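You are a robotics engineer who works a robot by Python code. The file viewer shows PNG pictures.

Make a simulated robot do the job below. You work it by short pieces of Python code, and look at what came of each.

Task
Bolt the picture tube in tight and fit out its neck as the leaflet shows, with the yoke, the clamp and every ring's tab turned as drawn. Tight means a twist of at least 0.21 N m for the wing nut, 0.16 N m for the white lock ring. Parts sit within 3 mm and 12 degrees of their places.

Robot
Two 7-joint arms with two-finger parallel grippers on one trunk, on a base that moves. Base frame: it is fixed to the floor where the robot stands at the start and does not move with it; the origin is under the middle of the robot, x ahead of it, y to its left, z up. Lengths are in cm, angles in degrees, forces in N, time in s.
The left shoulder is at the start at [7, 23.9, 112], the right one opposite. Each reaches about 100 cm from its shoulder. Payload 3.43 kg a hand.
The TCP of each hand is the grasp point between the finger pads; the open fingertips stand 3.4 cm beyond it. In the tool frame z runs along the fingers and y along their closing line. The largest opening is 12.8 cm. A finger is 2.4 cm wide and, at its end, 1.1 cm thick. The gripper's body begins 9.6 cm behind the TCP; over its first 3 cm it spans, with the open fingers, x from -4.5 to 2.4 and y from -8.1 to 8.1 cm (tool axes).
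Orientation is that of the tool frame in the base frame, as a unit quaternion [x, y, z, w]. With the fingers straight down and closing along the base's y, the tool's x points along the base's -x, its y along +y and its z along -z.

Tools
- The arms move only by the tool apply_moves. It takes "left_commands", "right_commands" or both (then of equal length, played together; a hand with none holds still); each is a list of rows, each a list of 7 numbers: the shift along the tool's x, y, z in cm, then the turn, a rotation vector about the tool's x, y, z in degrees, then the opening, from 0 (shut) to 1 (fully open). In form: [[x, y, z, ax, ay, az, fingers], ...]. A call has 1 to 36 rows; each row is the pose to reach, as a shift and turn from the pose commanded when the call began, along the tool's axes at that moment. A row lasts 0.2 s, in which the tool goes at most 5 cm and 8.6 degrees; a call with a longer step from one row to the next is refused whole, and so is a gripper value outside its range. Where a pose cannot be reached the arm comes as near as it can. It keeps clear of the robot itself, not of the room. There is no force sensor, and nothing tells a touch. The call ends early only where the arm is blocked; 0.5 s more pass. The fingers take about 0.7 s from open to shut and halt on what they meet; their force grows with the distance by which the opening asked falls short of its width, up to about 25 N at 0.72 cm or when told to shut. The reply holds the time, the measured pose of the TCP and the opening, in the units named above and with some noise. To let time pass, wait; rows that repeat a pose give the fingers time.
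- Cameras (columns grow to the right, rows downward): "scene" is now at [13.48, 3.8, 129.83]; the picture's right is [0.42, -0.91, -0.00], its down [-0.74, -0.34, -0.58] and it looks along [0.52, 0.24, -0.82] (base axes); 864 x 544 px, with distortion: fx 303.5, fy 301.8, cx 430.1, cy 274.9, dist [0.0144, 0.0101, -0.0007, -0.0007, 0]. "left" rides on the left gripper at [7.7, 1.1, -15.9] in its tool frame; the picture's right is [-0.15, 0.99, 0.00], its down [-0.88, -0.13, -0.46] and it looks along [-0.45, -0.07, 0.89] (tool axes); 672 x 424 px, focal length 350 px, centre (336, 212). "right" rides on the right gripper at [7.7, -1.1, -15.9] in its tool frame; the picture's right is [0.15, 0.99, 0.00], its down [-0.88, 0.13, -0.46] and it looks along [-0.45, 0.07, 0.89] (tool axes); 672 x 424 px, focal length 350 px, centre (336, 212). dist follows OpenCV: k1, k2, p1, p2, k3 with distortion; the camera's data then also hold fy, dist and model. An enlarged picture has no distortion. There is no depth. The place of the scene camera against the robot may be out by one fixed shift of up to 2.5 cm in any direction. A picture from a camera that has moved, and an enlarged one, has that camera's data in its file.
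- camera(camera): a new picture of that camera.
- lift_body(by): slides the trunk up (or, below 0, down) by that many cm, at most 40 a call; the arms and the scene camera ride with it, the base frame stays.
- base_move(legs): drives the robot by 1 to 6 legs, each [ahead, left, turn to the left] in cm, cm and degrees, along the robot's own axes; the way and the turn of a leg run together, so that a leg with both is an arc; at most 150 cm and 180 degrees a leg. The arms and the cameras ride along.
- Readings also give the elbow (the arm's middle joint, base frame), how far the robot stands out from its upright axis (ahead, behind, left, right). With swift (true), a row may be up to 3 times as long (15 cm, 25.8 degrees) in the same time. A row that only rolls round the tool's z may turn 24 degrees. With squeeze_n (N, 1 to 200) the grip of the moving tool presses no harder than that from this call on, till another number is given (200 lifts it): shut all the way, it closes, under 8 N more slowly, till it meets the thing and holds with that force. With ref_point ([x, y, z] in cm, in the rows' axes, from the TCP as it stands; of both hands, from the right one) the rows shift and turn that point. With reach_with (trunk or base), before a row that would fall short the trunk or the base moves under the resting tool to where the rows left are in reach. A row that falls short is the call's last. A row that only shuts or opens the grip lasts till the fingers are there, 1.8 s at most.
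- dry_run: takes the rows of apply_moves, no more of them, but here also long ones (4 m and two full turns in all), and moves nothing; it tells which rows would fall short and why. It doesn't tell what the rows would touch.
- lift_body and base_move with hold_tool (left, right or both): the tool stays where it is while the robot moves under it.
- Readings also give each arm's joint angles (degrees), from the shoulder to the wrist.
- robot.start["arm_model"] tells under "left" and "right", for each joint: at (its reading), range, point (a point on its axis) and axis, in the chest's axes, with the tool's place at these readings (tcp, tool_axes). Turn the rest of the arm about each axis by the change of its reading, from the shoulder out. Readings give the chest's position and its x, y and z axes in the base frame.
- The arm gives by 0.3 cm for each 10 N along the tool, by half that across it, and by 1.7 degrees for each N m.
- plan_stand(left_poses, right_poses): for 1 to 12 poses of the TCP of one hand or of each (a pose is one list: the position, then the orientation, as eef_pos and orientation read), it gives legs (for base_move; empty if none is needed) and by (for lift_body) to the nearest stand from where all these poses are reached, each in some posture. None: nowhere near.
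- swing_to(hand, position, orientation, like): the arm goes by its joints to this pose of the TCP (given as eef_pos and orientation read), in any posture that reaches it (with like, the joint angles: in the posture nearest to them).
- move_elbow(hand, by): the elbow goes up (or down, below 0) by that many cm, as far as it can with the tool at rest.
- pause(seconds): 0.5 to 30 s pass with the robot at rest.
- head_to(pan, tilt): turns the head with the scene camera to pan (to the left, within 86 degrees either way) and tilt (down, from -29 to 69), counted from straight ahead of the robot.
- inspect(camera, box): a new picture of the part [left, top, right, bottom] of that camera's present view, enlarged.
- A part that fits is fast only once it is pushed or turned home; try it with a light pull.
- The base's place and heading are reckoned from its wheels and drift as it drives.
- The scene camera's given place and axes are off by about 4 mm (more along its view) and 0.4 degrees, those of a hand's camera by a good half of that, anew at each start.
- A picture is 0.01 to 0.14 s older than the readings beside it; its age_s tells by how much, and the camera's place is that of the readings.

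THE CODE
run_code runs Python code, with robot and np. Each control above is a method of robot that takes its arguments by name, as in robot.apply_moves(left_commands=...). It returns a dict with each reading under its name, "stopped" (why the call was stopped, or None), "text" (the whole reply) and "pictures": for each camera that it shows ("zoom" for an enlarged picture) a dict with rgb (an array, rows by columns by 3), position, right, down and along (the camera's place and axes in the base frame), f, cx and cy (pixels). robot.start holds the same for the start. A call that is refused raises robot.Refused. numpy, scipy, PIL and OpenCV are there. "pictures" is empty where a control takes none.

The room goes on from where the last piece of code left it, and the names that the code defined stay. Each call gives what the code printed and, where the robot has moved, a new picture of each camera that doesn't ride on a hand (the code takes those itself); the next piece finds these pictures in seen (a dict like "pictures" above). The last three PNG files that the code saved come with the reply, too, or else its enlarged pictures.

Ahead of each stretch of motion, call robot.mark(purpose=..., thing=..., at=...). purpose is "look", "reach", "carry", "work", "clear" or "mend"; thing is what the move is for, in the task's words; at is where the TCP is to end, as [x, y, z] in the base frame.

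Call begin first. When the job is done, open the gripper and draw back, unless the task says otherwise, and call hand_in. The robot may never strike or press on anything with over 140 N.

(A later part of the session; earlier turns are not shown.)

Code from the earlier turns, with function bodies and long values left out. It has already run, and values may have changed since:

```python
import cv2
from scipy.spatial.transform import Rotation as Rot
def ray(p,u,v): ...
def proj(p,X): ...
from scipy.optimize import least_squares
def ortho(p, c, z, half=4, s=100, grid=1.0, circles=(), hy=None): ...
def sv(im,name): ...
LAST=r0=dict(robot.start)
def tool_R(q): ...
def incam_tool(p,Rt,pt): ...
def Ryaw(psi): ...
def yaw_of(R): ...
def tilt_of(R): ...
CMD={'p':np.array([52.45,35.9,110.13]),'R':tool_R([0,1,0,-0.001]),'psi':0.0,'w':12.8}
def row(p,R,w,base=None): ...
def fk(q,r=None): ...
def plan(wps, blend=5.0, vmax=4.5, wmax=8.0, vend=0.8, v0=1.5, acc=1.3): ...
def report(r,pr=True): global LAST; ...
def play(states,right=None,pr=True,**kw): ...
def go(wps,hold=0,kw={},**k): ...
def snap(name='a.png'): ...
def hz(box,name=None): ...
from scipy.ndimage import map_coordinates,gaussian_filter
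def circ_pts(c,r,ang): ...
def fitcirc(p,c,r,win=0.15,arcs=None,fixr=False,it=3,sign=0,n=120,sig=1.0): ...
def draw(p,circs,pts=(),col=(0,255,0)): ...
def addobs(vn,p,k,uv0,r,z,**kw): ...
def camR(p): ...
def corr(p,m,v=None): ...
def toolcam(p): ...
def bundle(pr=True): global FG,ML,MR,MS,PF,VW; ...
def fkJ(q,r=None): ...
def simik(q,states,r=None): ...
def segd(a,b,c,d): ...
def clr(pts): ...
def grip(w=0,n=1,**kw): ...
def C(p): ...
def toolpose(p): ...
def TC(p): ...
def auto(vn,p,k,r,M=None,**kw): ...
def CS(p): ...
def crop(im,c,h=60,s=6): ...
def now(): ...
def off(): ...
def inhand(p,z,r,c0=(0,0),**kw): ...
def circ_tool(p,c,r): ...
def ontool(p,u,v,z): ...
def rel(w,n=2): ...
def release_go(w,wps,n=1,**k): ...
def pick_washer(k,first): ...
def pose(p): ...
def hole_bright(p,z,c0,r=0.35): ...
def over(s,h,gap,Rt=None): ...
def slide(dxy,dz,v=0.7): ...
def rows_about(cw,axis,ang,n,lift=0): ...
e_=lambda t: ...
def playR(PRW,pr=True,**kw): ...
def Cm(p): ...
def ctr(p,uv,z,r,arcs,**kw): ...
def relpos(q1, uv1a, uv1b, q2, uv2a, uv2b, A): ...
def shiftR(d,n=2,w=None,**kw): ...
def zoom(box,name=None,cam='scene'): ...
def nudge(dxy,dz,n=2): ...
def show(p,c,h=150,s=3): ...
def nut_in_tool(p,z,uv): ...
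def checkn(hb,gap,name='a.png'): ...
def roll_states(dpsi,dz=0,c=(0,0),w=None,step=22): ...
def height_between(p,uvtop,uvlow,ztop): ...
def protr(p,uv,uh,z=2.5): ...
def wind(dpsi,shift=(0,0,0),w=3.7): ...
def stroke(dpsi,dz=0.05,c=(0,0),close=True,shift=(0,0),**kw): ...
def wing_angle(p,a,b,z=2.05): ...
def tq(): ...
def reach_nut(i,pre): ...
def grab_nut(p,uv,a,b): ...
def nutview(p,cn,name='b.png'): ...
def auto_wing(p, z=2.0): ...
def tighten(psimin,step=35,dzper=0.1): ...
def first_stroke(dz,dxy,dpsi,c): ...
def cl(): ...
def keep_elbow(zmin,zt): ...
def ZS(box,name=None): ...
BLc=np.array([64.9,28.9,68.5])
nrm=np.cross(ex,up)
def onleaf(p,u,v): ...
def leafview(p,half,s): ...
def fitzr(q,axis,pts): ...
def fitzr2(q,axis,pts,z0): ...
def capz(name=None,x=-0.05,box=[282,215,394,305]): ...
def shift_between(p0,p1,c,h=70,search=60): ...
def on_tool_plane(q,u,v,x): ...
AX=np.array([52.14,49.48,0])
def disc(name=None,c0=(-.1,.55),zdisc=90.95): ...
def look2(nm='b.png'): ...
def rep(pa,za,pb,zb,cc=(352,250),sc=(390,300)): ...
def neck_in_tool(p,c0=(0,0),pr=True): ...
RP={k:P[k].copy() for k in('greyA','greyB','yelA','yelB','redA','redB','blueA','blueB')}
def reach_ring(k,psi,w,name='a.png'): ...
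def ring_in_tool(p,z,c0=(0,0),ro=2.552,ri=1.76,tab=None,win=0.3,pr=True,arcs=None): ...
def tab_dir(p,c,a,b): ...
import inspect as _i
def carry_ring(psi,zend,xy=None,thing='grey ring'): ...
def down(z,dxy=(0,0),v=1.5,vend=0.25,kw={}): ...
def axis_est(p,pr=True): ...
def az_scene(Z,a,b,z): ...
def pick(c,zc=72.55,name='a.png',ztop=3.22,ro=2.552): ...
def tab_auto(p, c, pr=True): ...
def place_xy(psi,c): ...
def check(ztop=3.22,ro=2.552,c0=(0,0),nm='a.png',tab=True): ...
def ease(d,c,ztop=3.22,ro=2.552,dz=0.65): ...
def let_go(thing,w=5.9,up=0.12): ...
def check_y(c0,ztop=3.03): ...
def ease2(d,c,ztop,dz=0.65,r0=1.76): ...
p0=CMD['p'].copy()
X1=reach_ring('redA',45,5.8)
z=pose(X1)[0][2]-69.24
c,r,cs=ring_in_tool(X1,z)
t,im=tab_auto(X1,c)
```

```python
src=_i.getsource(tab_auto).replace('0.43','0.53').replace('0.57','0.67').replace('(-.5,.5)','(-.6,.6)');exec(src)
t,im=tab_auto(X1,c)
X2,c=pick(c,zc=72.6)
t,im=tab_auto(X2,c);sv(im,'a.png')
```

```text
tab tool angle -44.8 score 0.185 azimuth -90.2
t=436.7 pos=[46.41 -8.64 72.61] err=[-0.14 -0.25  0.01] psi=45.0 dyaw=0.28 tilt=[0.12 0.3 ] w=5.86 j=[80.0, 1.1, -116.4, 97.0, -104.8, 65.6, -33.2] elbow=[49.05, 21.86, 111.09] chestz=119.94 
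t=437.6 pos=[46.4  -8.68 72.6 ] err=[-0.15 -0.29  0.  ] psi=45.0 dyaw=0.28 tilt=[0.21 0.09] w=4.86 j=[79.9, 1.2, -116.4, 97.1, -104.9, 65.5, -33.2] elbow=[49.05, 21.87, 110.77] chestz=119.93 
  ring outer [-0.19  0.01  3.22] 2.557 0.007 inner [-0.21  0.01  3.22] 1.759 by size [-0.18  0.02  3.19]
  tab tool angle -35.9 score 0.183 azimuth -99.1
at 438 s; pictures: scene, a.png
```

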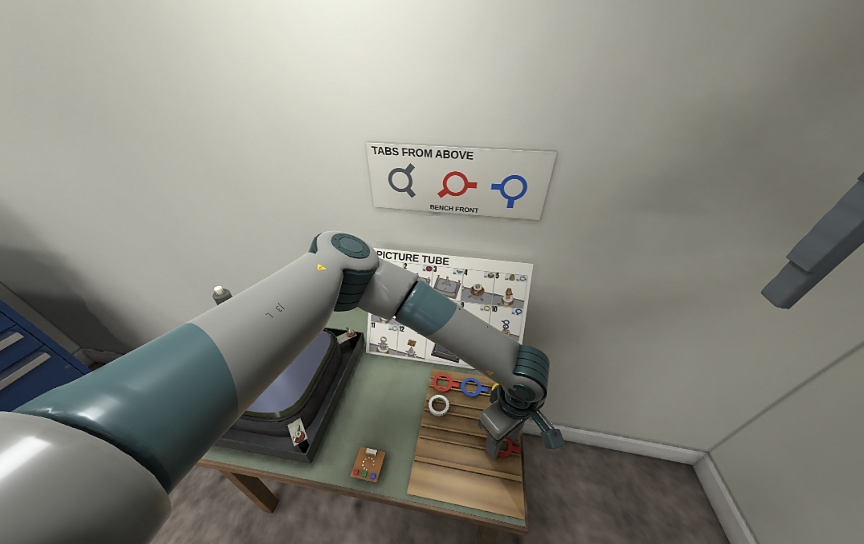

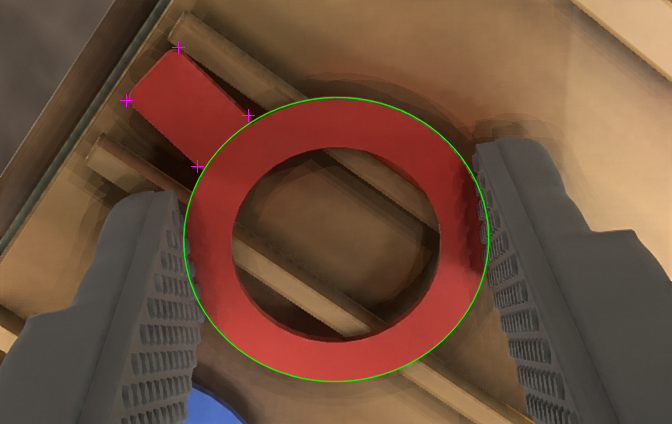

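```python
AXR=np.array([52.2,49.49])
psi=90+t;c=c+[-0.02,0,0]
carry_ring(psi,100.35,place_xy(psi,c),thing='red ring')
p,c,a,Z=check(c0=c[:2])
```

```text
t=443.7 pos=[ 51.78  49.07 100.14] err=[-0.31 -0.24 -0.21] psi=54.1 dyaw=-0.02 tilt=[0.15 0.21] w=4.86 j=[112.2, 73.8, -110.9, 107.3, -84.4, 88.5, -93.7] elbow=[21.11, 64.25, 124.32] chestz=119.87 
  ring outer [-0.21  0.01  3.22] 2.538 0.007 inner [-0.21  0.    3.22] 1.757 by size [-0.25  0.01  3.32]
  tab tool angle -36.0 score 0.151 azimuth -89.9
  sleeve inner [-0.35  0.03  3.71] 1.508 0.002
  neck [-0.35  0.01] ring [-0.21  0.01] diff [-0.14 -0.  ]
at 444 s; pictures: scene, a.png, b.png
```

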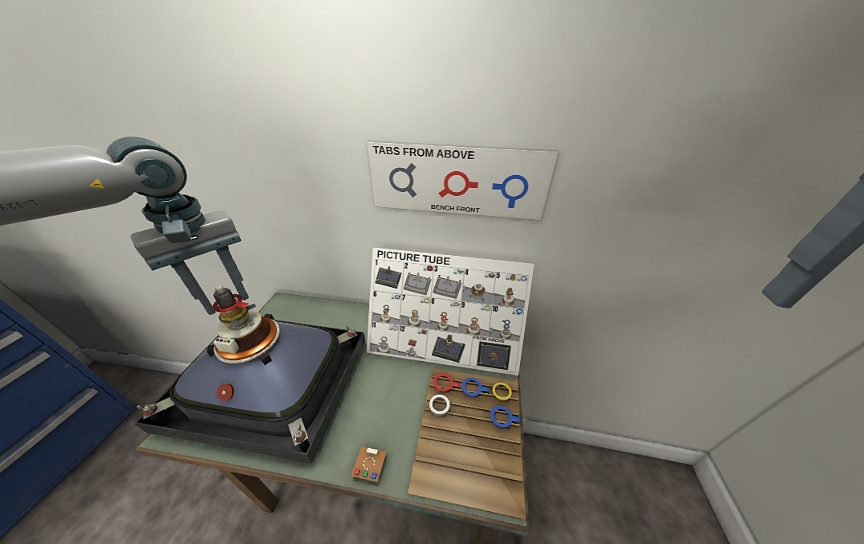

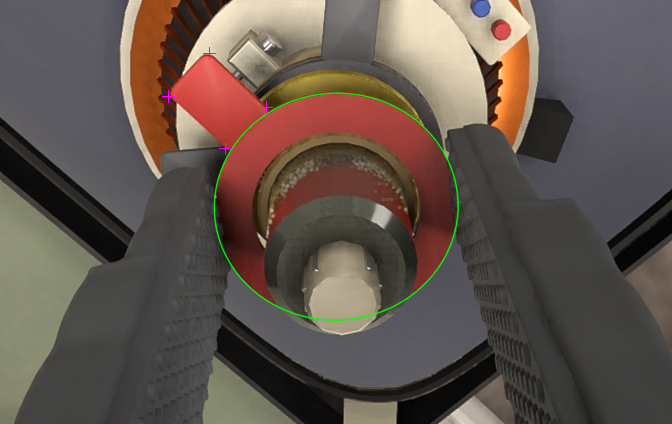

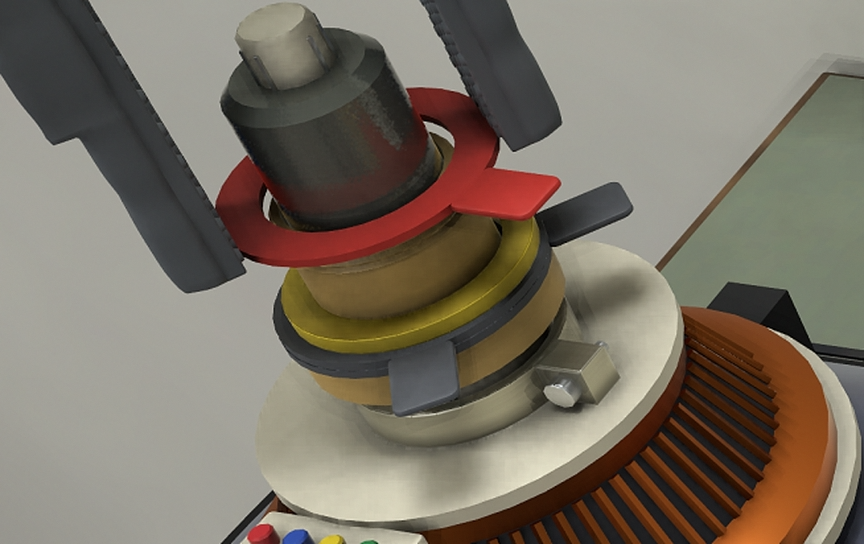

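```python
nudge([-0.115,0.01],0.1,2)
p,c,a,Z=check(c0=c[:2])
```

```text
t=444.3 pos=[ 51.94  49.27 100.21] err=[-0.21 -0.14 -0.04] psi=54.1 dyaw=-0.02 tilt=[0.15 0.21] w=4.86 j=[112.0, 73.8, -110.9, 106.9, -84.4, 88.4, -94.0] elbow=[21.11, 64.25, 124.32] chestz=119.87 
  ring outer [-0.21  0.01  3.22] 2.538 0.008 inner [-0.22  0.01  3.22] 1.762 by size [-0.25  0.01  3.33]
  tab tool angle -36.0 score 0.145 azimuth -89.9
  sleeve inner [-0.2   0.04  3.67] 1.509 0.003
  neck [-0.18  0.02] ring [-0.21  0.01] diff [0.03 0.  ]
at 444 s; pictures: scene, a.png, b.png
```

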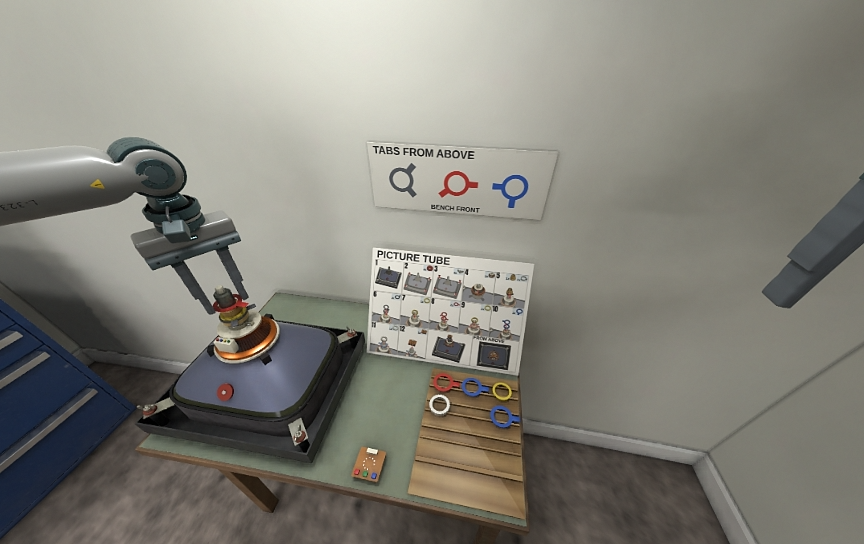

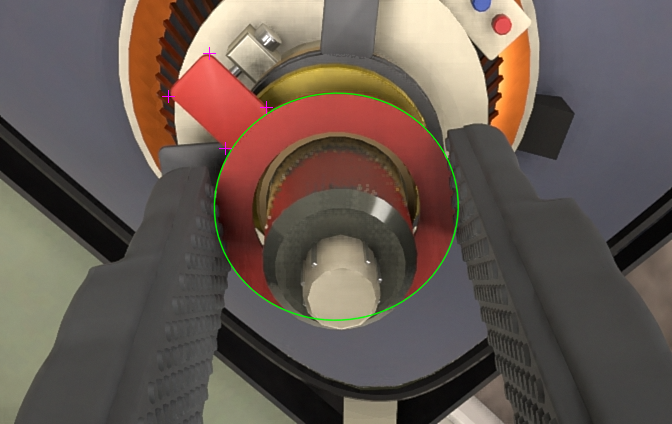

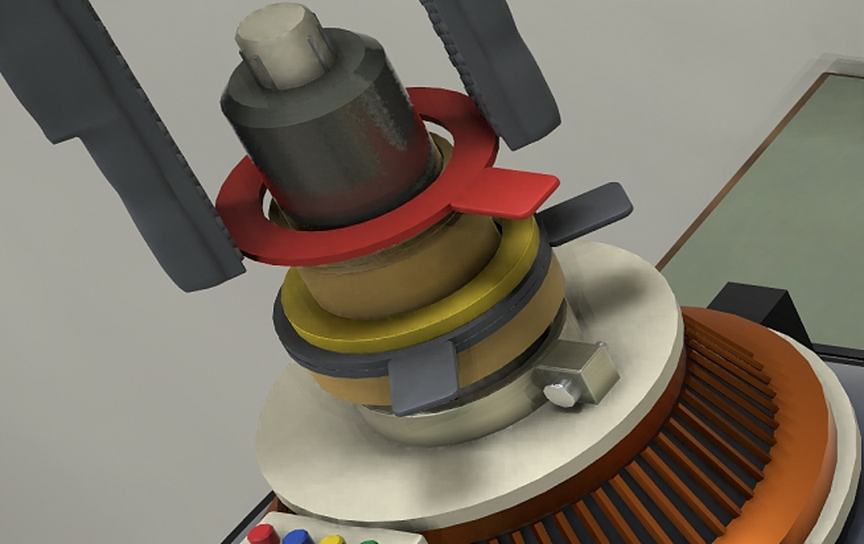

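```python
def slide_on(d,c,zseat,ztop=3.22,dz=0.6,tab=True):
    p0=CMD['p'].copy();dd=CMD['R']@[d[0],d[1],0]
    play([np.r_[p0+dd+[0,0,-dz*f],CMD['psi'],CMD['w']] for f in [0.2,0.55,1]])
    p=hz([255,105,425,255],'a.png');ro=2.35 if ztop<3.1 else 2.552
    ci,ri,e=inhand(p,ztop,1.76,c0=c[:2],win=0.04,arcs=[(-85,85)]);co,r,e2=inhand(p,ztop,ro,c0=c[:2],win=0.12,arcs=[(-70,70),(110,135),(225,250)])
    print('  outer',co,round(r,3),'hole',ci,round(ri,3),'moved',co-c)
    ok=np.linalg.norm((co-c)[:2])<0.07 and abs(r-ro)<0.035 and LAST['left_eef_pos'][2]-CMD['p'][2]<0.03
    if ok:
        down(zseat,v=1.2,vend=0.2);p=hz([255,105,425,255],'a.png')
        if tab: t,im=tab_auto(p,co);sv(im,'a.png')
    else: print('NOT OK, stopped')
    return p,ZS([210,292,260,334],'b.png')
p,Z=slide_on([0.01,0.015],c,97.92)
```

```text
t=445.2 pos=[51.93 49.18 99.5 ] err=[-0.2  -0.23 -0.15] psi=54.1 dyaw=-0.02 tilt=[0.15 0.21] w=4.86 j=[111.4, 73.8, -111.0, 107.0, -84.8, 87.8, -93.9] elbow=[21.51, 64.03, 124.51] chestz=119.87 
  outer [-0.21  0.02  3.22] 2.539 hole [-0.13  0.06  3.22] 1.701 moved [0. 0. 0.]
t=446.1 pos=[51.85 49.14 98.16] err=[-0.28 -0.27  0.24] psi=54.1 dyaw=-0.02 tilt=[0.1  0.31] w=4.82 j=[109.8, 73.7, -111.3, 107.1, -85.8, 86.3, -93.6] elbow=[21.53, 63.89, 124.23] chestz=119.89 
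  tab tool angle -44.0 score 0.078 azimuth -81.9
at 446 s; pictures: scene, a.png, b.png
```

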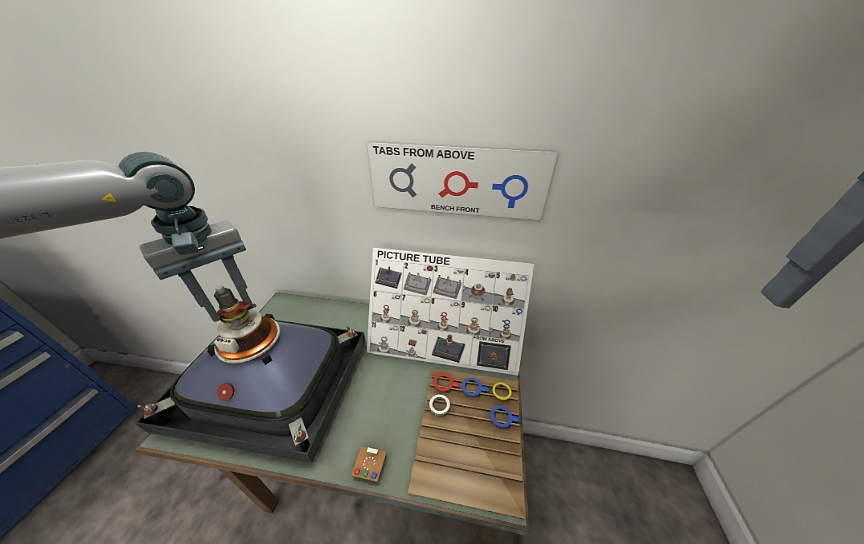

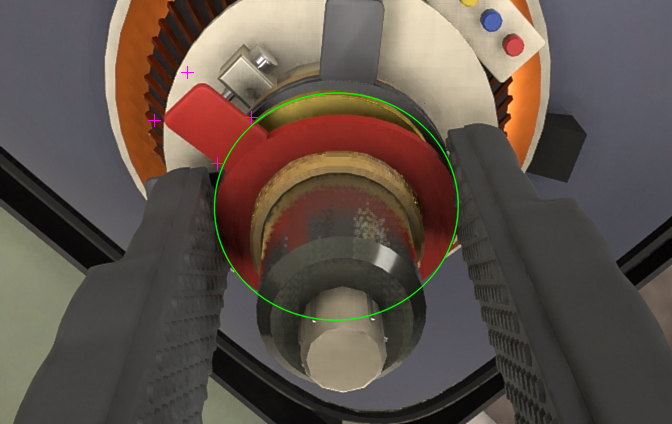

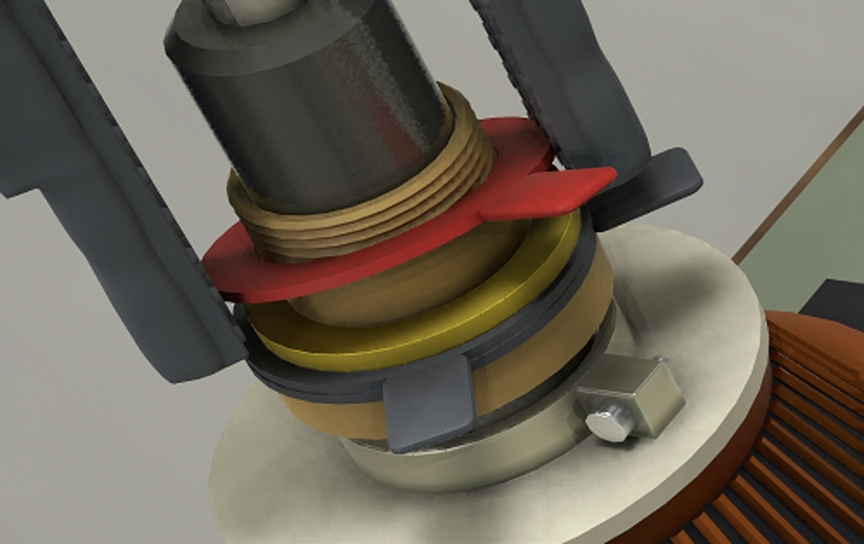

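```python
P1=hz([270,120,410,240],'a.png');Z1=ZS([218,298,256,328],'b.png')
```

```text
at 446 s; pictures: a.png, b.png
```

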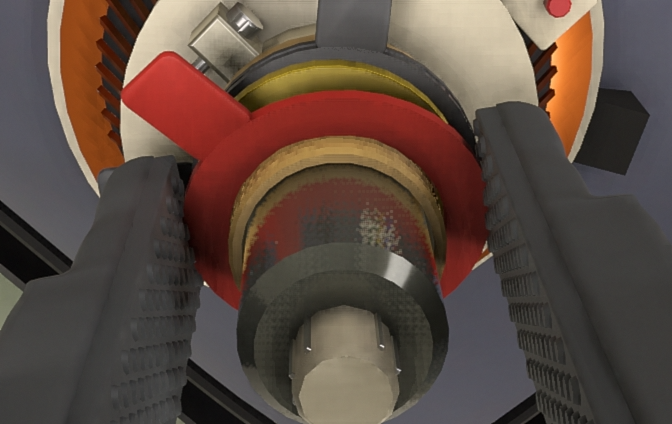

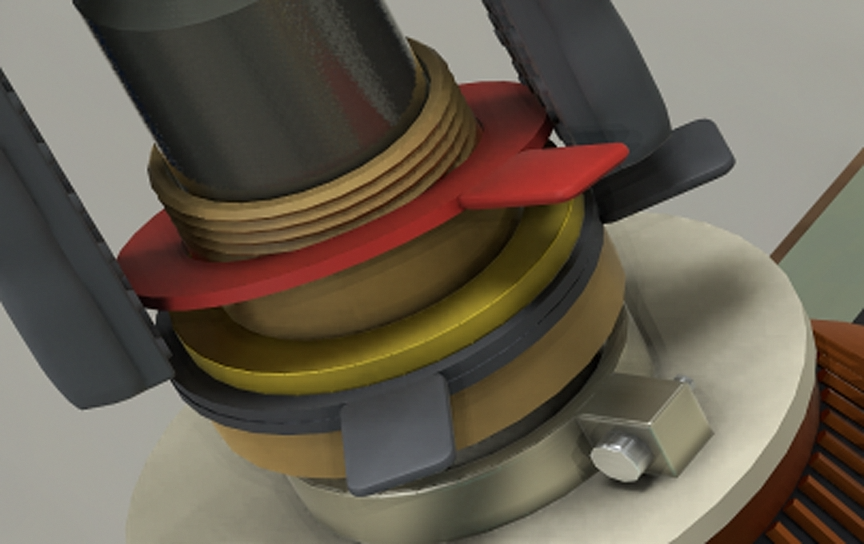

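```python
def tilted_fit(p,x0,col='r',th=0.22,angs=None,pr=True):
    q=TC(p);im=gaussian_filter(p['rgb'].astype(float),(1,1,0));sm=im.sum(2)+20
    m=(im[...,0]-np.maximum(im[...,1],im[...,2]))/sm if col=='r' else (im[...,2]-np.maximum(im[...,1],im[...,0]))/sm
    def model(x):
        R=Rot.from_euler('yx',[x[3],x[4]],degrees=True).as_matrix();return x[:3],R
    x=np.array(x0,float)
    for it,win in enumerate([0.35,0.2,0.1,0.08]):
        c,R=model(x);obs=[]
        for kind,r,zz,al in [('o',2.552,th,list(range(-10,62,4))),('o',2.552,0,list(range(98,126,4))+list(range(-126,-98,4))),('o',2.552,th,[-58,-62,-66]),('i',1.76,0,list(range(-70,71,6)))]:
            for a in np.radians(al):
                ds=np.linspace(-win,win,41);X=c+np.stack([(r+ds)*np.cos(a),(r+ds)*np.sin(a),0*ds+zz],-1)@R.T;uv=proj(q,X)
                v=map_coordinates(m,[uv[:,1]-.5,uv[:,0]-.5],order=1);g=np.gradient(v)*(-1 if kind=='o' else 1);i=np.argmax(g)
                if g[i]>0.004: obs.append((r,zz,uv[i]))
        def res(x):
            c,R=model(x);out=[]
            for r,zz,uv in obs:
                o,d=ray(q,*uv);n=R[:,2];c0=c+n*zz;X=o+d*((c0-o)@n)/(d@n);out.append(np.linalg.norm(X-c0)-r)
            return np.r_[out,x[4]*0.005]
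        s=least_squares(res,x,loss='cauchy',f_scale=0.015);x=s.x
    c,R=model(x);a=np.linspace(0,2*np.pi,90);im2=p['rgb'].copy()
    for r,zz in[(2.552,0),(2.552,th),(1.76,0)]:
        uv=proj(q,c+np.stack([r*np.cos(a),r*np.sin(a),0*a+zz],-1)@R.T)-.5;cv2.polylines(im2,[np.round(uv*16).astype(np.int32)],False,(0,255,0),1,cv2.LINE_AA,4)
    if pr: print('  fit',x,np.median(np.abs(s.fun)),len(obs))
    return x,im2
for x0 in ([-0.2,0,2.9,10,0],[-0.2,0,2.7,14,0]):
    x,im=tilted_fit(P1,x0)
sv(im,'a.png')
s,_=axis_est(hz([270,170,410,300]))
zt=pose(P1)[0][2]-96.48
print(inhand(P1,zt,1.51,c0=(-0.2,0.05),win=0.1,arcs=[(-70,70)]))
R=Rot.from_euler('yx',x[3:5],degrees=True).as_matrix()
o,d=ray(TC(P1),143,72);n=R[:,2];X=o+d*((x[:3]-o)@n)/(d@n);v=R.T@(X-x[:3]);print(v,np.linalg.norm(v),np.degrees(np.arctan2(v[1],v[0])))
```

```text
fit [-0.37 -0.02  3.1  14.17 -1.62] 0.015198575026699412 59
  fit [-0.36 -0.02  3.09 14.31 -1.58] 0.015954281580083052 59
  shoulder [-0.12  0.02 -1.47] 1.419 0.005  glass top [-0.12  0.02 -1.78] 1.178 0.004  cap [-0.15  0.03 -2.93] 0.58 0.01
  shoulder by size [-0.31  0.   -1.1 ]  -> [-0.28 -0.02]  implied shoulder z 99.32019756727937
(array([-0.3 , -0.  ,  1.74]), np.float64(1.5158004679564776), 0.002723263627364858)
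[ 3.35 -2.46 -0.  ] 4.1537272141273895 -36.31281591258207
at 446 s; pictures: a.png
```

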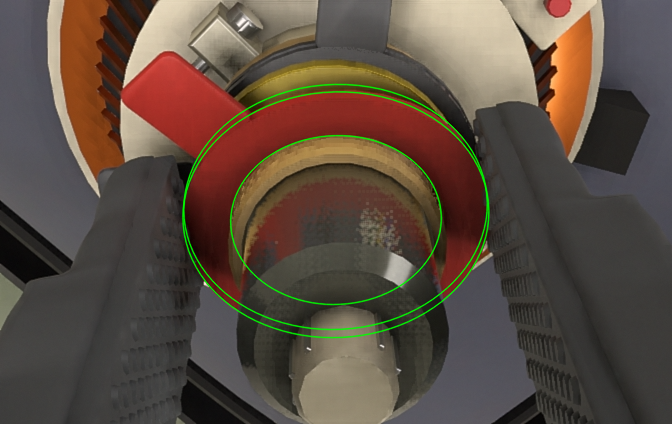

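```python
robot.mark(purpose='mend',thing='red ring',at=[52,49.4,98.0])
p0=CMD['p'].copy()
play([np.r_[p0+[0,0,0.25],CMD['psi'],0],np.r_[p0+[0,0,0.42],CMD['psi'],0],np.r_[p0+[0,0,0.42],CMD['psi'],5.9]])
P2=hz([270,120,410,240],'a.png');Z2=ZS([218,298,256,328],'b.png')
```

```text
t=447.2 pos=[51.89 49.18 98.15] err=[-0.24 -0.23 -0.19] psi=54.1 dyaw=0.13 tilt=[0. 0.] w=5.93 j=[109.8, 73.9, -111.1, 107.0, -85.5, 86.4, -93.8] elbow=[21.49, 64.49, 123.67] chestz=119.89
at 447 s; pictures: scene, a.png, b.png
```

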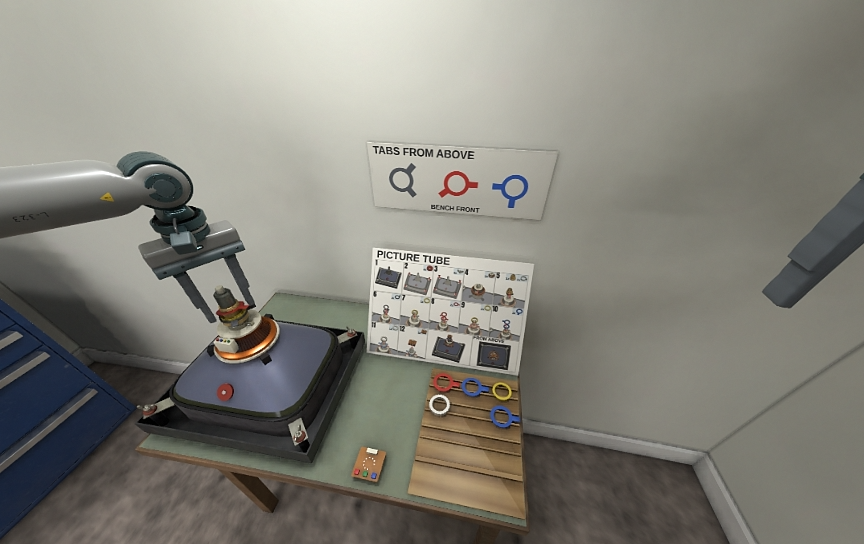

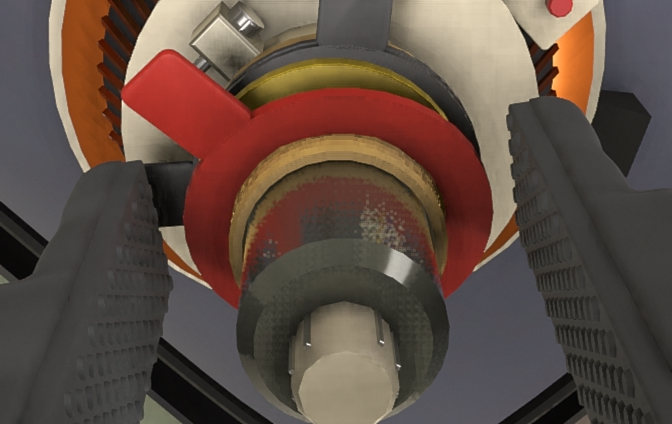

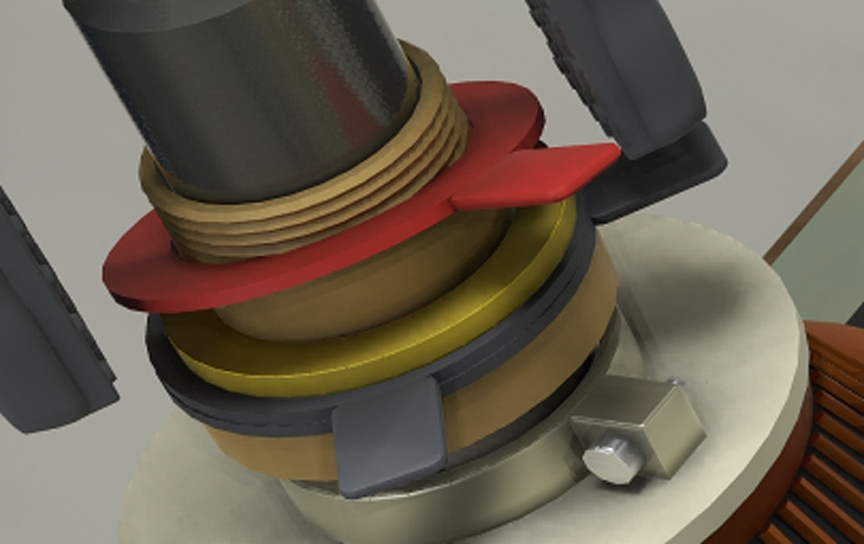

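```python
p0=CMD['p'].copy()
go([([p0[0],p0[1],100.1],CMD['psi'],5.9)],vend=0.8)
st=roll_states(144-CMD['psi'],0,w=5.9,step=23)
for i,s in enumerate(st):
    f=(i+1)/len(st);s[:2]=p0[:2]*(1-f)+np.array([52.2,49.5])*f;s[4]=5.9+(4.0-5.9)*f
play(st)
P3=hz([255,105,425,255],'a.png');Z3=ZS([205,285,265,340],'b.png')
s,_=axis_est(hz([270,160,410,290]))
```

```text
t=448.1 pos=[52.03 49.33 99.89] err=[-0.1  -0.08 -0.21] psi=54.1 dyaw=0.13 tilt=[0. 0.] w=5.93 j=[111.0, 73.7, -109.9, 106.6, -84.5, 88.6, -93.9] elbow=[21.49, 63.97, 124.09] chestz=119.89 
t=449.7 pos=[ 51.98  49.31 100.11] err=[-0.22 -0.19  0.01] psi=144.0 dyaw=-0.00 tilt=[ 0. -0.] w=3.99 j=[110.7, 73.8, -110.0, 106.5, -84.7, 88.3, -4.3] elbow=[21.37, 64.11, 124.48] chestz=120.13 
  shoulder [-0.05  0.03  0.44] 1.434 0.005  glass top [-0.06  0.03  0.13] 1.187 0.004  cap [-0.09  0.02 -1.02] 0.59 0.008
  shoulder by size [-0.17  0.01  0.69]  -> [-0.14 -0.01]  implied shoulder z 99.44819105927284
at 450 s; pictures: scene, a.png, b.png
```

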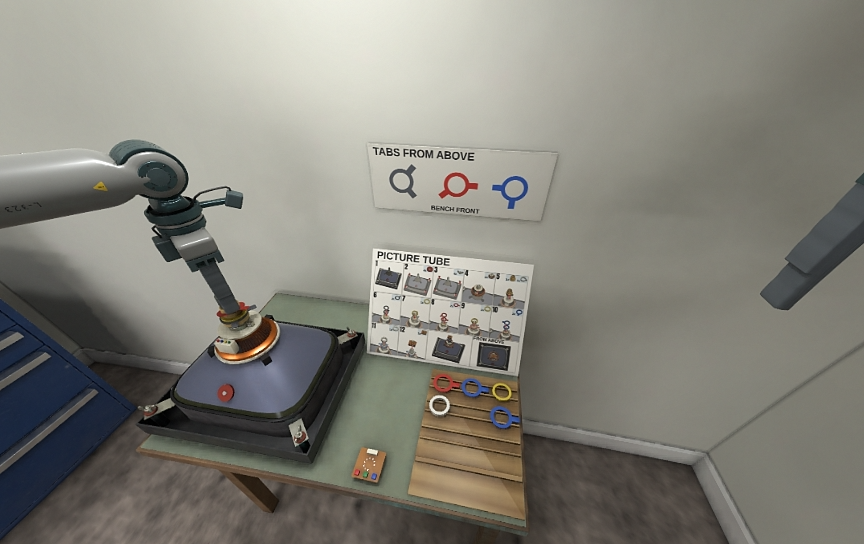

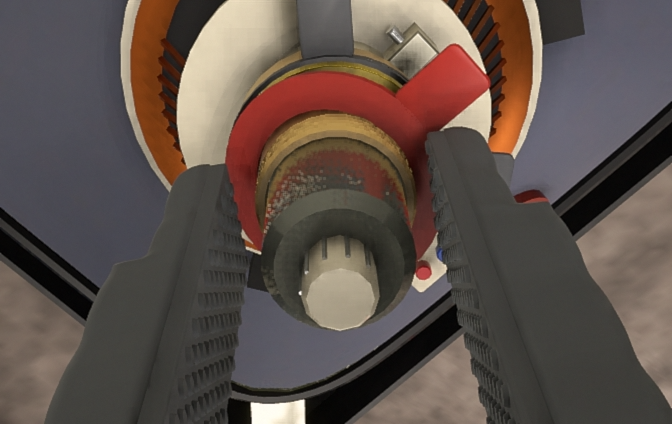

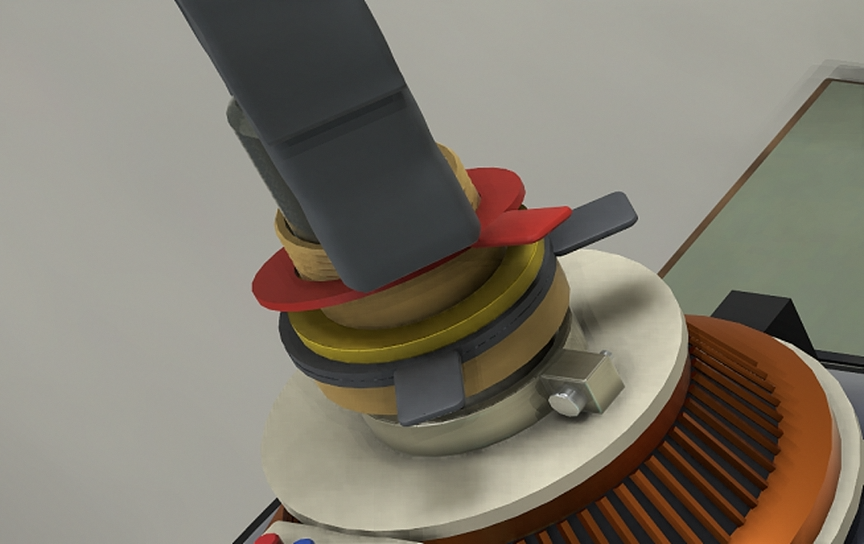

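```python
down(98.8,(-0.1,0),v=0.5,vend=0.15)
P3=hz([255,105,425,255],'a.png');Z3=ZS([205,285,265,340],'b.png')
```

```text
t=450.6 pos=[52.04 49.46 99.28] err=[-0.08 -0.1   0.48] psi=144.0 dyaw=-0.11 tilt=[ 0.11 -0.04] w=3.99 j=[109.8, 73.9, -110.0, 106.3, -85.1, 87.4, -4.7] elbow=[21.2, 64.17, 124.28] chestz=120.21
at 451 s; pictures: scene, a.png, b.png
```

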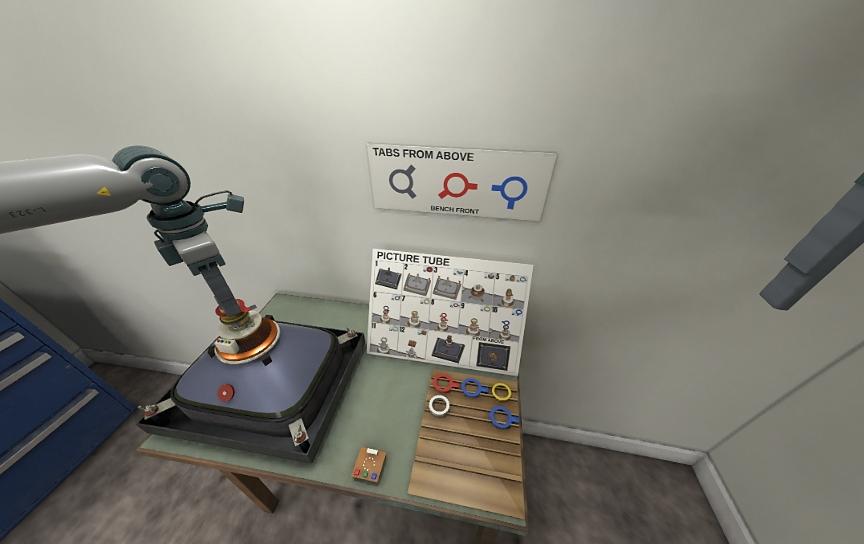

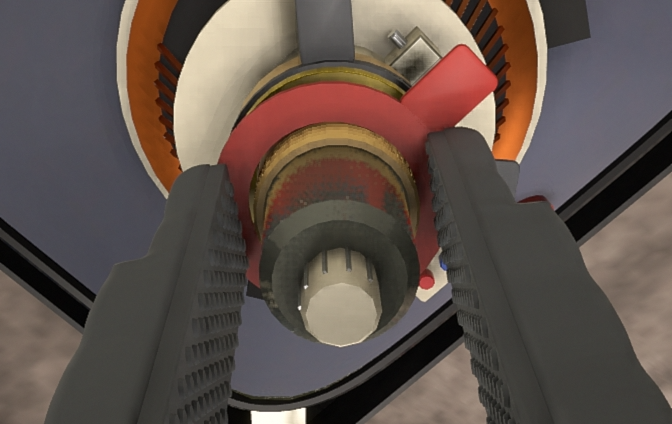

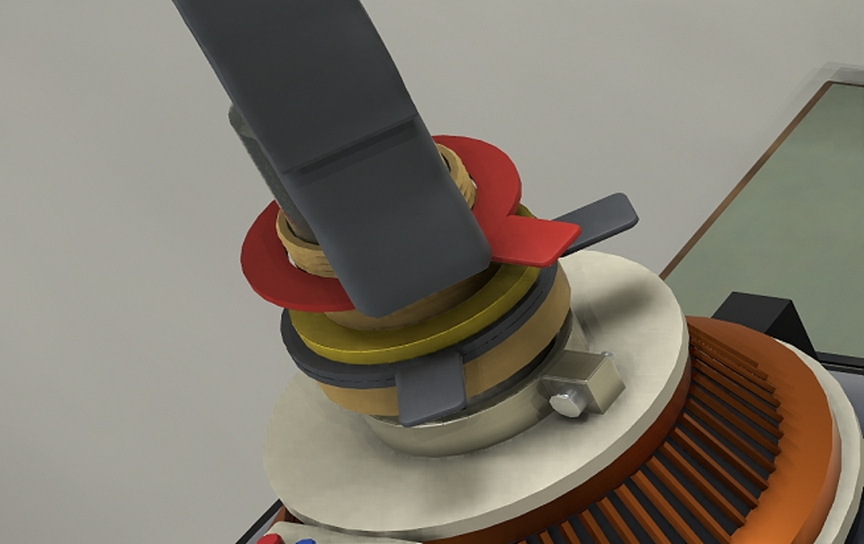

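```python
p0=CMD['p'].copy();d=CMD['R']@[0,1,0]
play([np.r_[p0+[0,0,0.2]+d*0.04,144,4.0],np.r_[p0+[0,0,0.32]+d*0.12,144,4.0],np.r_[p0+[0,0,0.32]+d*0.2,144,4.0]])
P3=hz([255,105,425,255],'a.png');Z3=ZS([205,285,265,340],'b.png')
s,_=axis_est(hz([270,160,410,290]))
```

```text
t=451.7 pos=[51.9  49.2  98.96] err=[-0.1  -0.2  -0.16] psi=144.0 dyaw=-0.11 tilt=[ 0.11 -0.04] w=3.99 j=[111.7, 73.8, -112.6, 107.1, -85.0, 86.6, -4.3] elbow=[20.9, 64.31, 124.62] chestz=120.08 
  shoulder [ 0.15 -0.16 -0.69] 1.426 0.006  glass top [ 0.15 -0.15 -1.  ] 1.179 0.003  cap [ 0.12 -0.16 -2.15] 0.583 0.008
  shoulder by size [-0.01 -0.18 -0.38]  -> [ 0.02 -0.2 ]  implied shoulder z 99.37702763373397
at 452 s; pictures: scene, a.png, b.png
```

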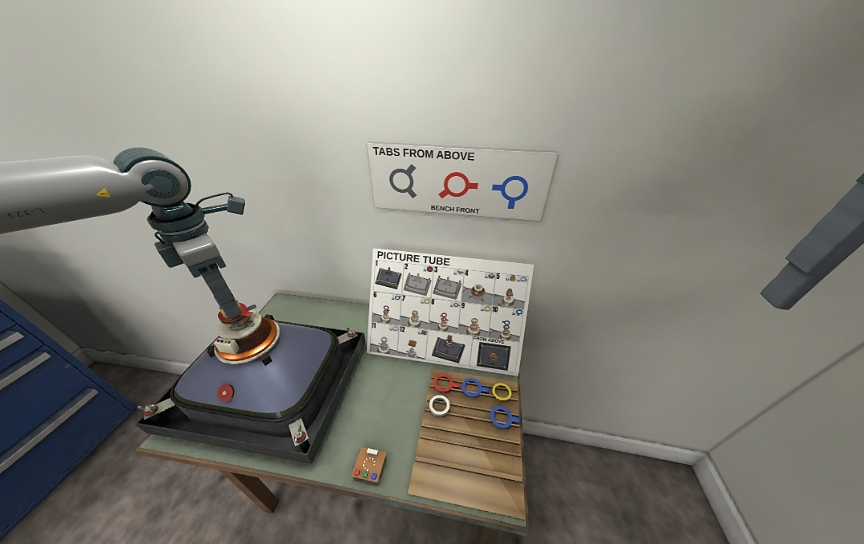

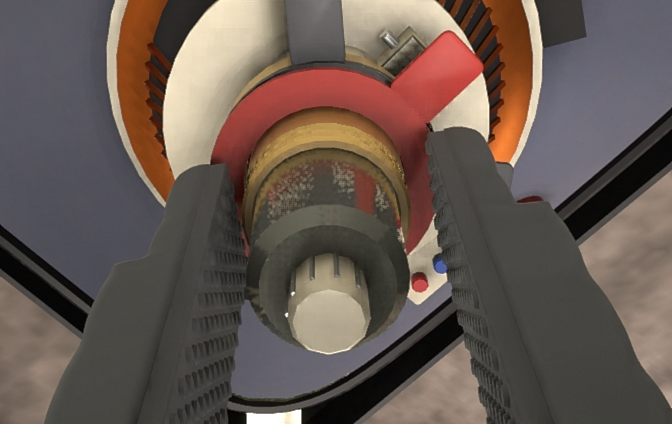

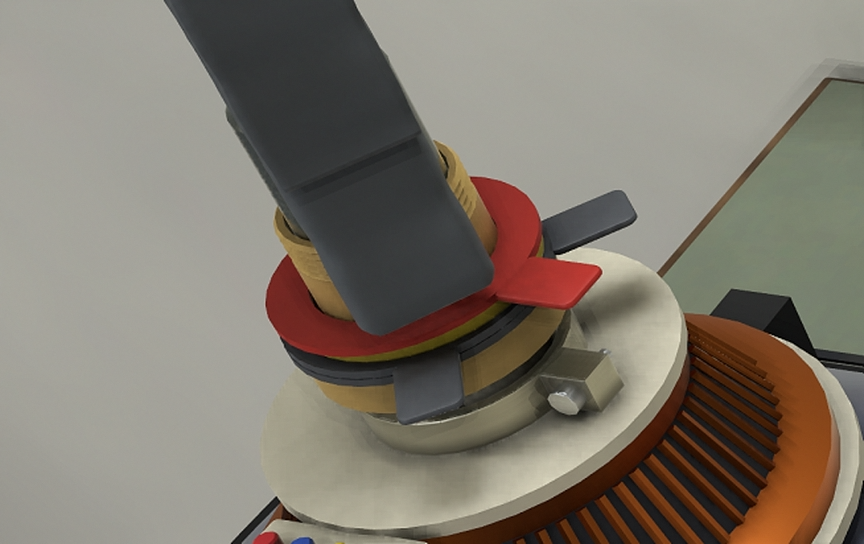

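```python
z=pose(P3)[0][2]-94.6
ci,ri,e=inhand(P3,z,2.552,c0=(0,-0.2),win=0.2,arcs=[(-70,25)]);print(ci,ri,e)
t,im=tab_auto(P3,np.array([0.0,-0.2,z]));t,im=tab_auto(P3,ci);sv(im,'a.png')
Z3=ZS([218,298,256,330],'b.png')
```

```text
[ 0.25 -0.31  4.4 ] 2.3176044396192856 0.011903214586351796
  tab tool angle 53.4 score 0.161 azimuth -89.4
  tab tool angle 57.9 score 0.161 azimuth -93.9
at 452 s; pictures: a.png, b.png
```

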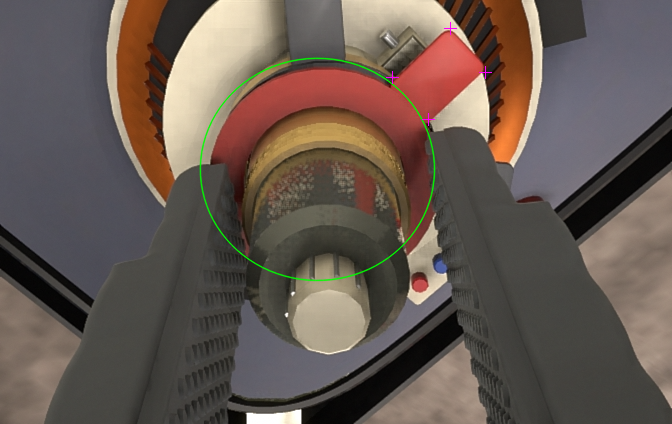

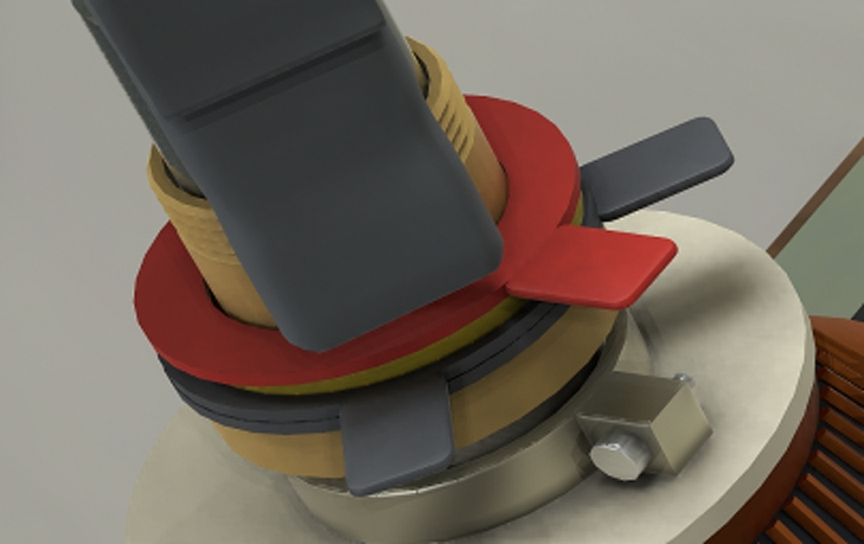

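```python
print(BLc,nrm,[(np.array(X)-BLc)@nrm for X in ([67,0,86],[67,12,82],[62.5,9,69])])
robot.mark(purpose='clear',thing='red ring',at=[52,49.4,108.3])
def reach_ring(k,psi,w,name='a.png',w0=None):
    x,y=RP[k][:2]+[0.12,0.12];ps0=CMD['psi'];f=lambda a:ps0+(psi-ps0)*a
    robot.mark(purpose='reach',thing={'g':'grey ring','y':'yellow ring','r':'red ring','b':'blue ring','w':'white lock ring'}[k[0]],at=[RP[k][0],RP[k][1],72.4])
    go([([CMD['p'][0],CMD['p'][1],108.5],ps0,w0 or CMD['w']),([50,31,102],f(.35),w),([x,y,81],psi,w),([x,y,73.9 if k[0]!='w' else 74.6],psi,w,1.7)],blend=4,vend=0.4,wmax=8.4)
    p=hz([250,110,430,230],name);return p
X1=reach_ring('redB',135,5.8,w0=5.8)
z=pose(X1)[0][2]-69.24
c,r,cs=ring_in_tool(X1,z);print(z)
t,im=tab_auto(X1,c);sv(im,'a.png')
```

```text
[64.9 28.9 68.5] [-0.86  0.    0.51] [np.float64(7.099336258007405), np.float64(5.063454507867922), np.float64(2.3203668174563967)]
t=456.6 pos=[59.3   6.16 73.88] err=[-0.08 -0.07 -0.02] psi=135.0 dyaw=0.18 tilt=[0.26 0.02] w=5.72 j=[83.3, 17.9, -115.3, 90.2, -97.7, 62.7, 30.9] elbow=[48.4, 34.15, 113.2] chestz=119.81 
  ring outer [-0.02  0.19  4.74] 2.565 0.007 inner [-0.03  0.19  4.74] 1.764 by size [0.01 0.19 4.63]
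4.735613316172632
  tab tool angle 45.6 score 0.165 azimuth -90.6
at 457 s; pictures: scene, a.png
```

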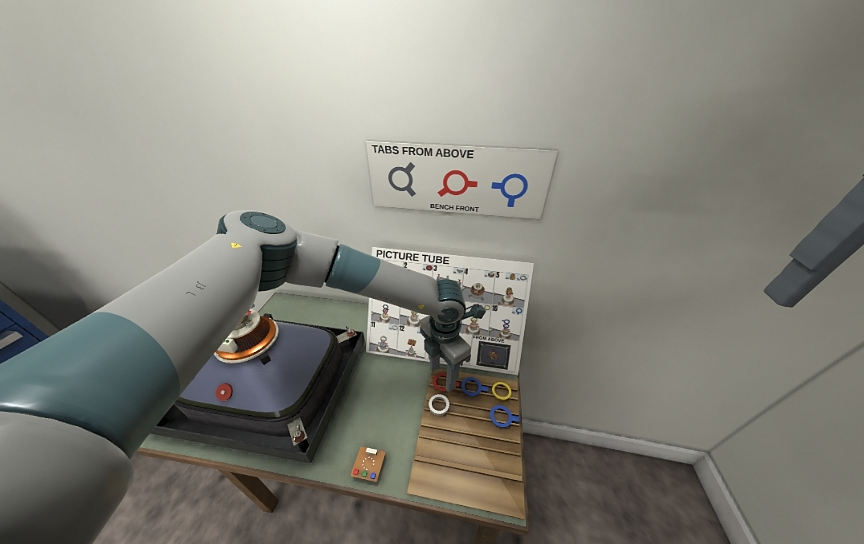

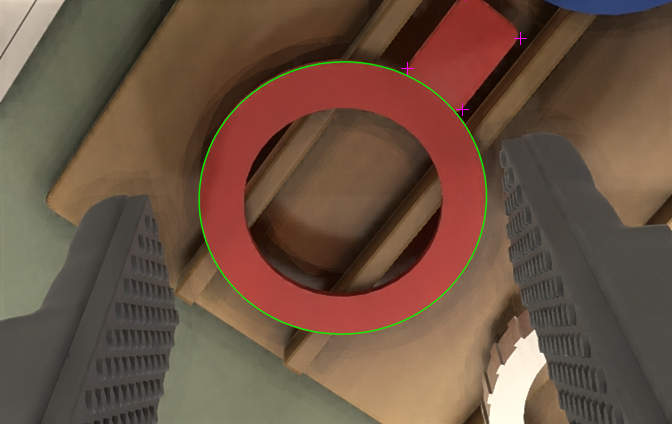

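```python
X2,c=pick(np.array([0.0,0.19,0]),zc=72.45)
t,im=tab_auto(X2,c);sv(im,'a.png')
```

```text
t=457.4 pos=[58.99  6.02 72.52] err=[-0.26 -0.07  0.07] psi=135.0 dyaw=0.08 tilt=[0.15 0.06] w=5.73 j=[81.9, 17.3, -115.6, 89.0, -98.6, 61.9, 30.8] elbow=[48.39, 33.89, 112.68] chestz=119.68 
t=458.3 pos=[58.99  6.02 72.52] err=[-0.26 -0.07  0.07] psi=135.0 dyaw=0.08 tilt=[-0.11  0.04] w=4.85 j=[81.9, 17.3, -115.6, 88.9, -98.4, 62.0, 30.6] elbow=[48.39, 33.89, 112.68] chestz=119.66 
  ring outer [-0.3  -0.    3.22] 2.569 0.007 inner [-0.3   0.    3.22] 1.764 by size [-0.25  0.    3.09]
  tab tool angle 34.2 score 0.146 azimuth -79.2
at 458 s; pictures: scene, a.png
```

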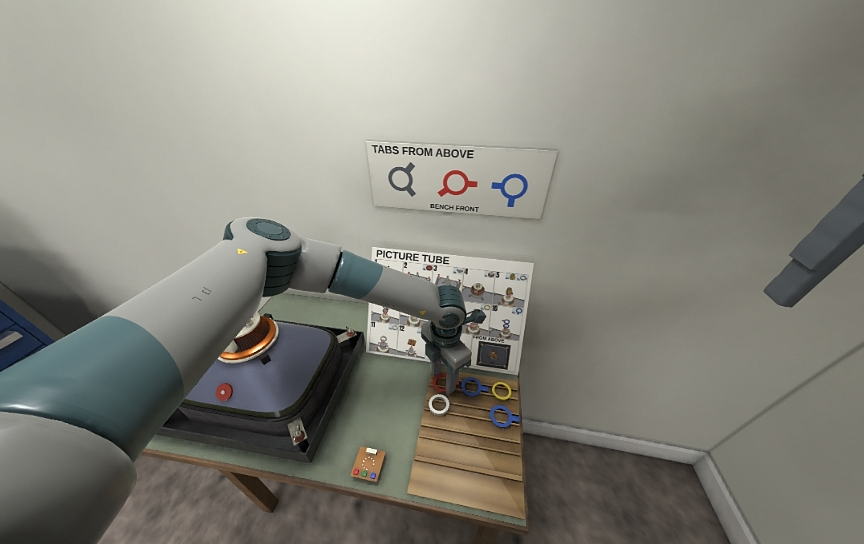

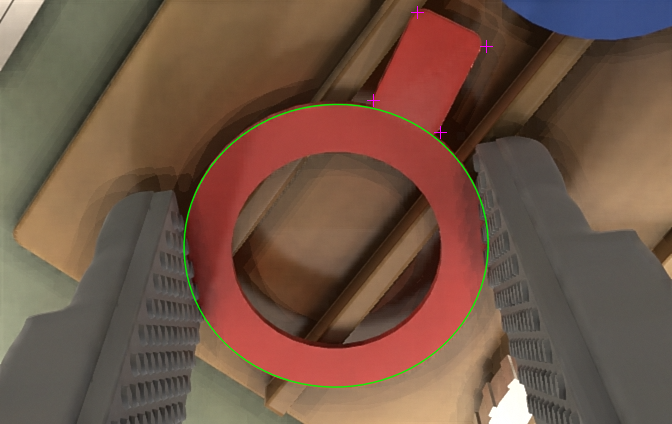

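```python
AXR=np.array([52.23,49.52])
psi=-15.3
def carry_ring(psi,zend,xy=None,thing='grey ring',zat=97.2):
    xy=np.array(AX[:2]) if xy is None else np.array(xy)
    robot.mark(purpose='carry',thing=thing,at=[52.0,49.4,zat])
    p0=CMD['p'].copy();ps0=CMD['psi'];f=lambda a:ps0+(psi-ps0)*a
    go([([p0[0],p0[1],84],f(.05),0),([48.5,31,104],f(.62),0),([xy[0]-1,xy[1]-4,108.5],f(.95),0),([xy[0],xy[1],108],psi,0,2.5),([xy[0],xy[1],zend],psi,0,1.2)],blend=4,vend=0.3,wmax=8.4)
carry_ring(psi,100.35,place_xy(psi,c),thing='red ring',zat=98.1)
p,c,a,Z=check(c0=c[:2])
```

```text
t=464.7 pos=[ 51.88  49.57 100.28] err=[-0.06 -0.03 -0.07] psi=-15.3 dyaw=0.01 tilt=[-0.14 -0.21] w=4.85 j=[108.8, 74.4, -107.1, 106.6, -84.8, 89.4, -163.8] elbow=[21.14, 64.19, 124.03] chestz=120.15 
  ring outer [-0.29  0.01  3.22] 2.569 0.013 inner [-0.31  0.01  3.22] 1.756 by size [-0.24  0.01  3.09]
  tab tool angle 33.5 score 0.135 azimuth 131.2
  sleeve inner [-0.34 -0.14  3.86] 1.581 0.013
  neck [-0.24 -0.13] ring [-0.29  0.01] diff [ 0.05 -0.14]
at 465 s; pictures: scene, a.png, b.png
```

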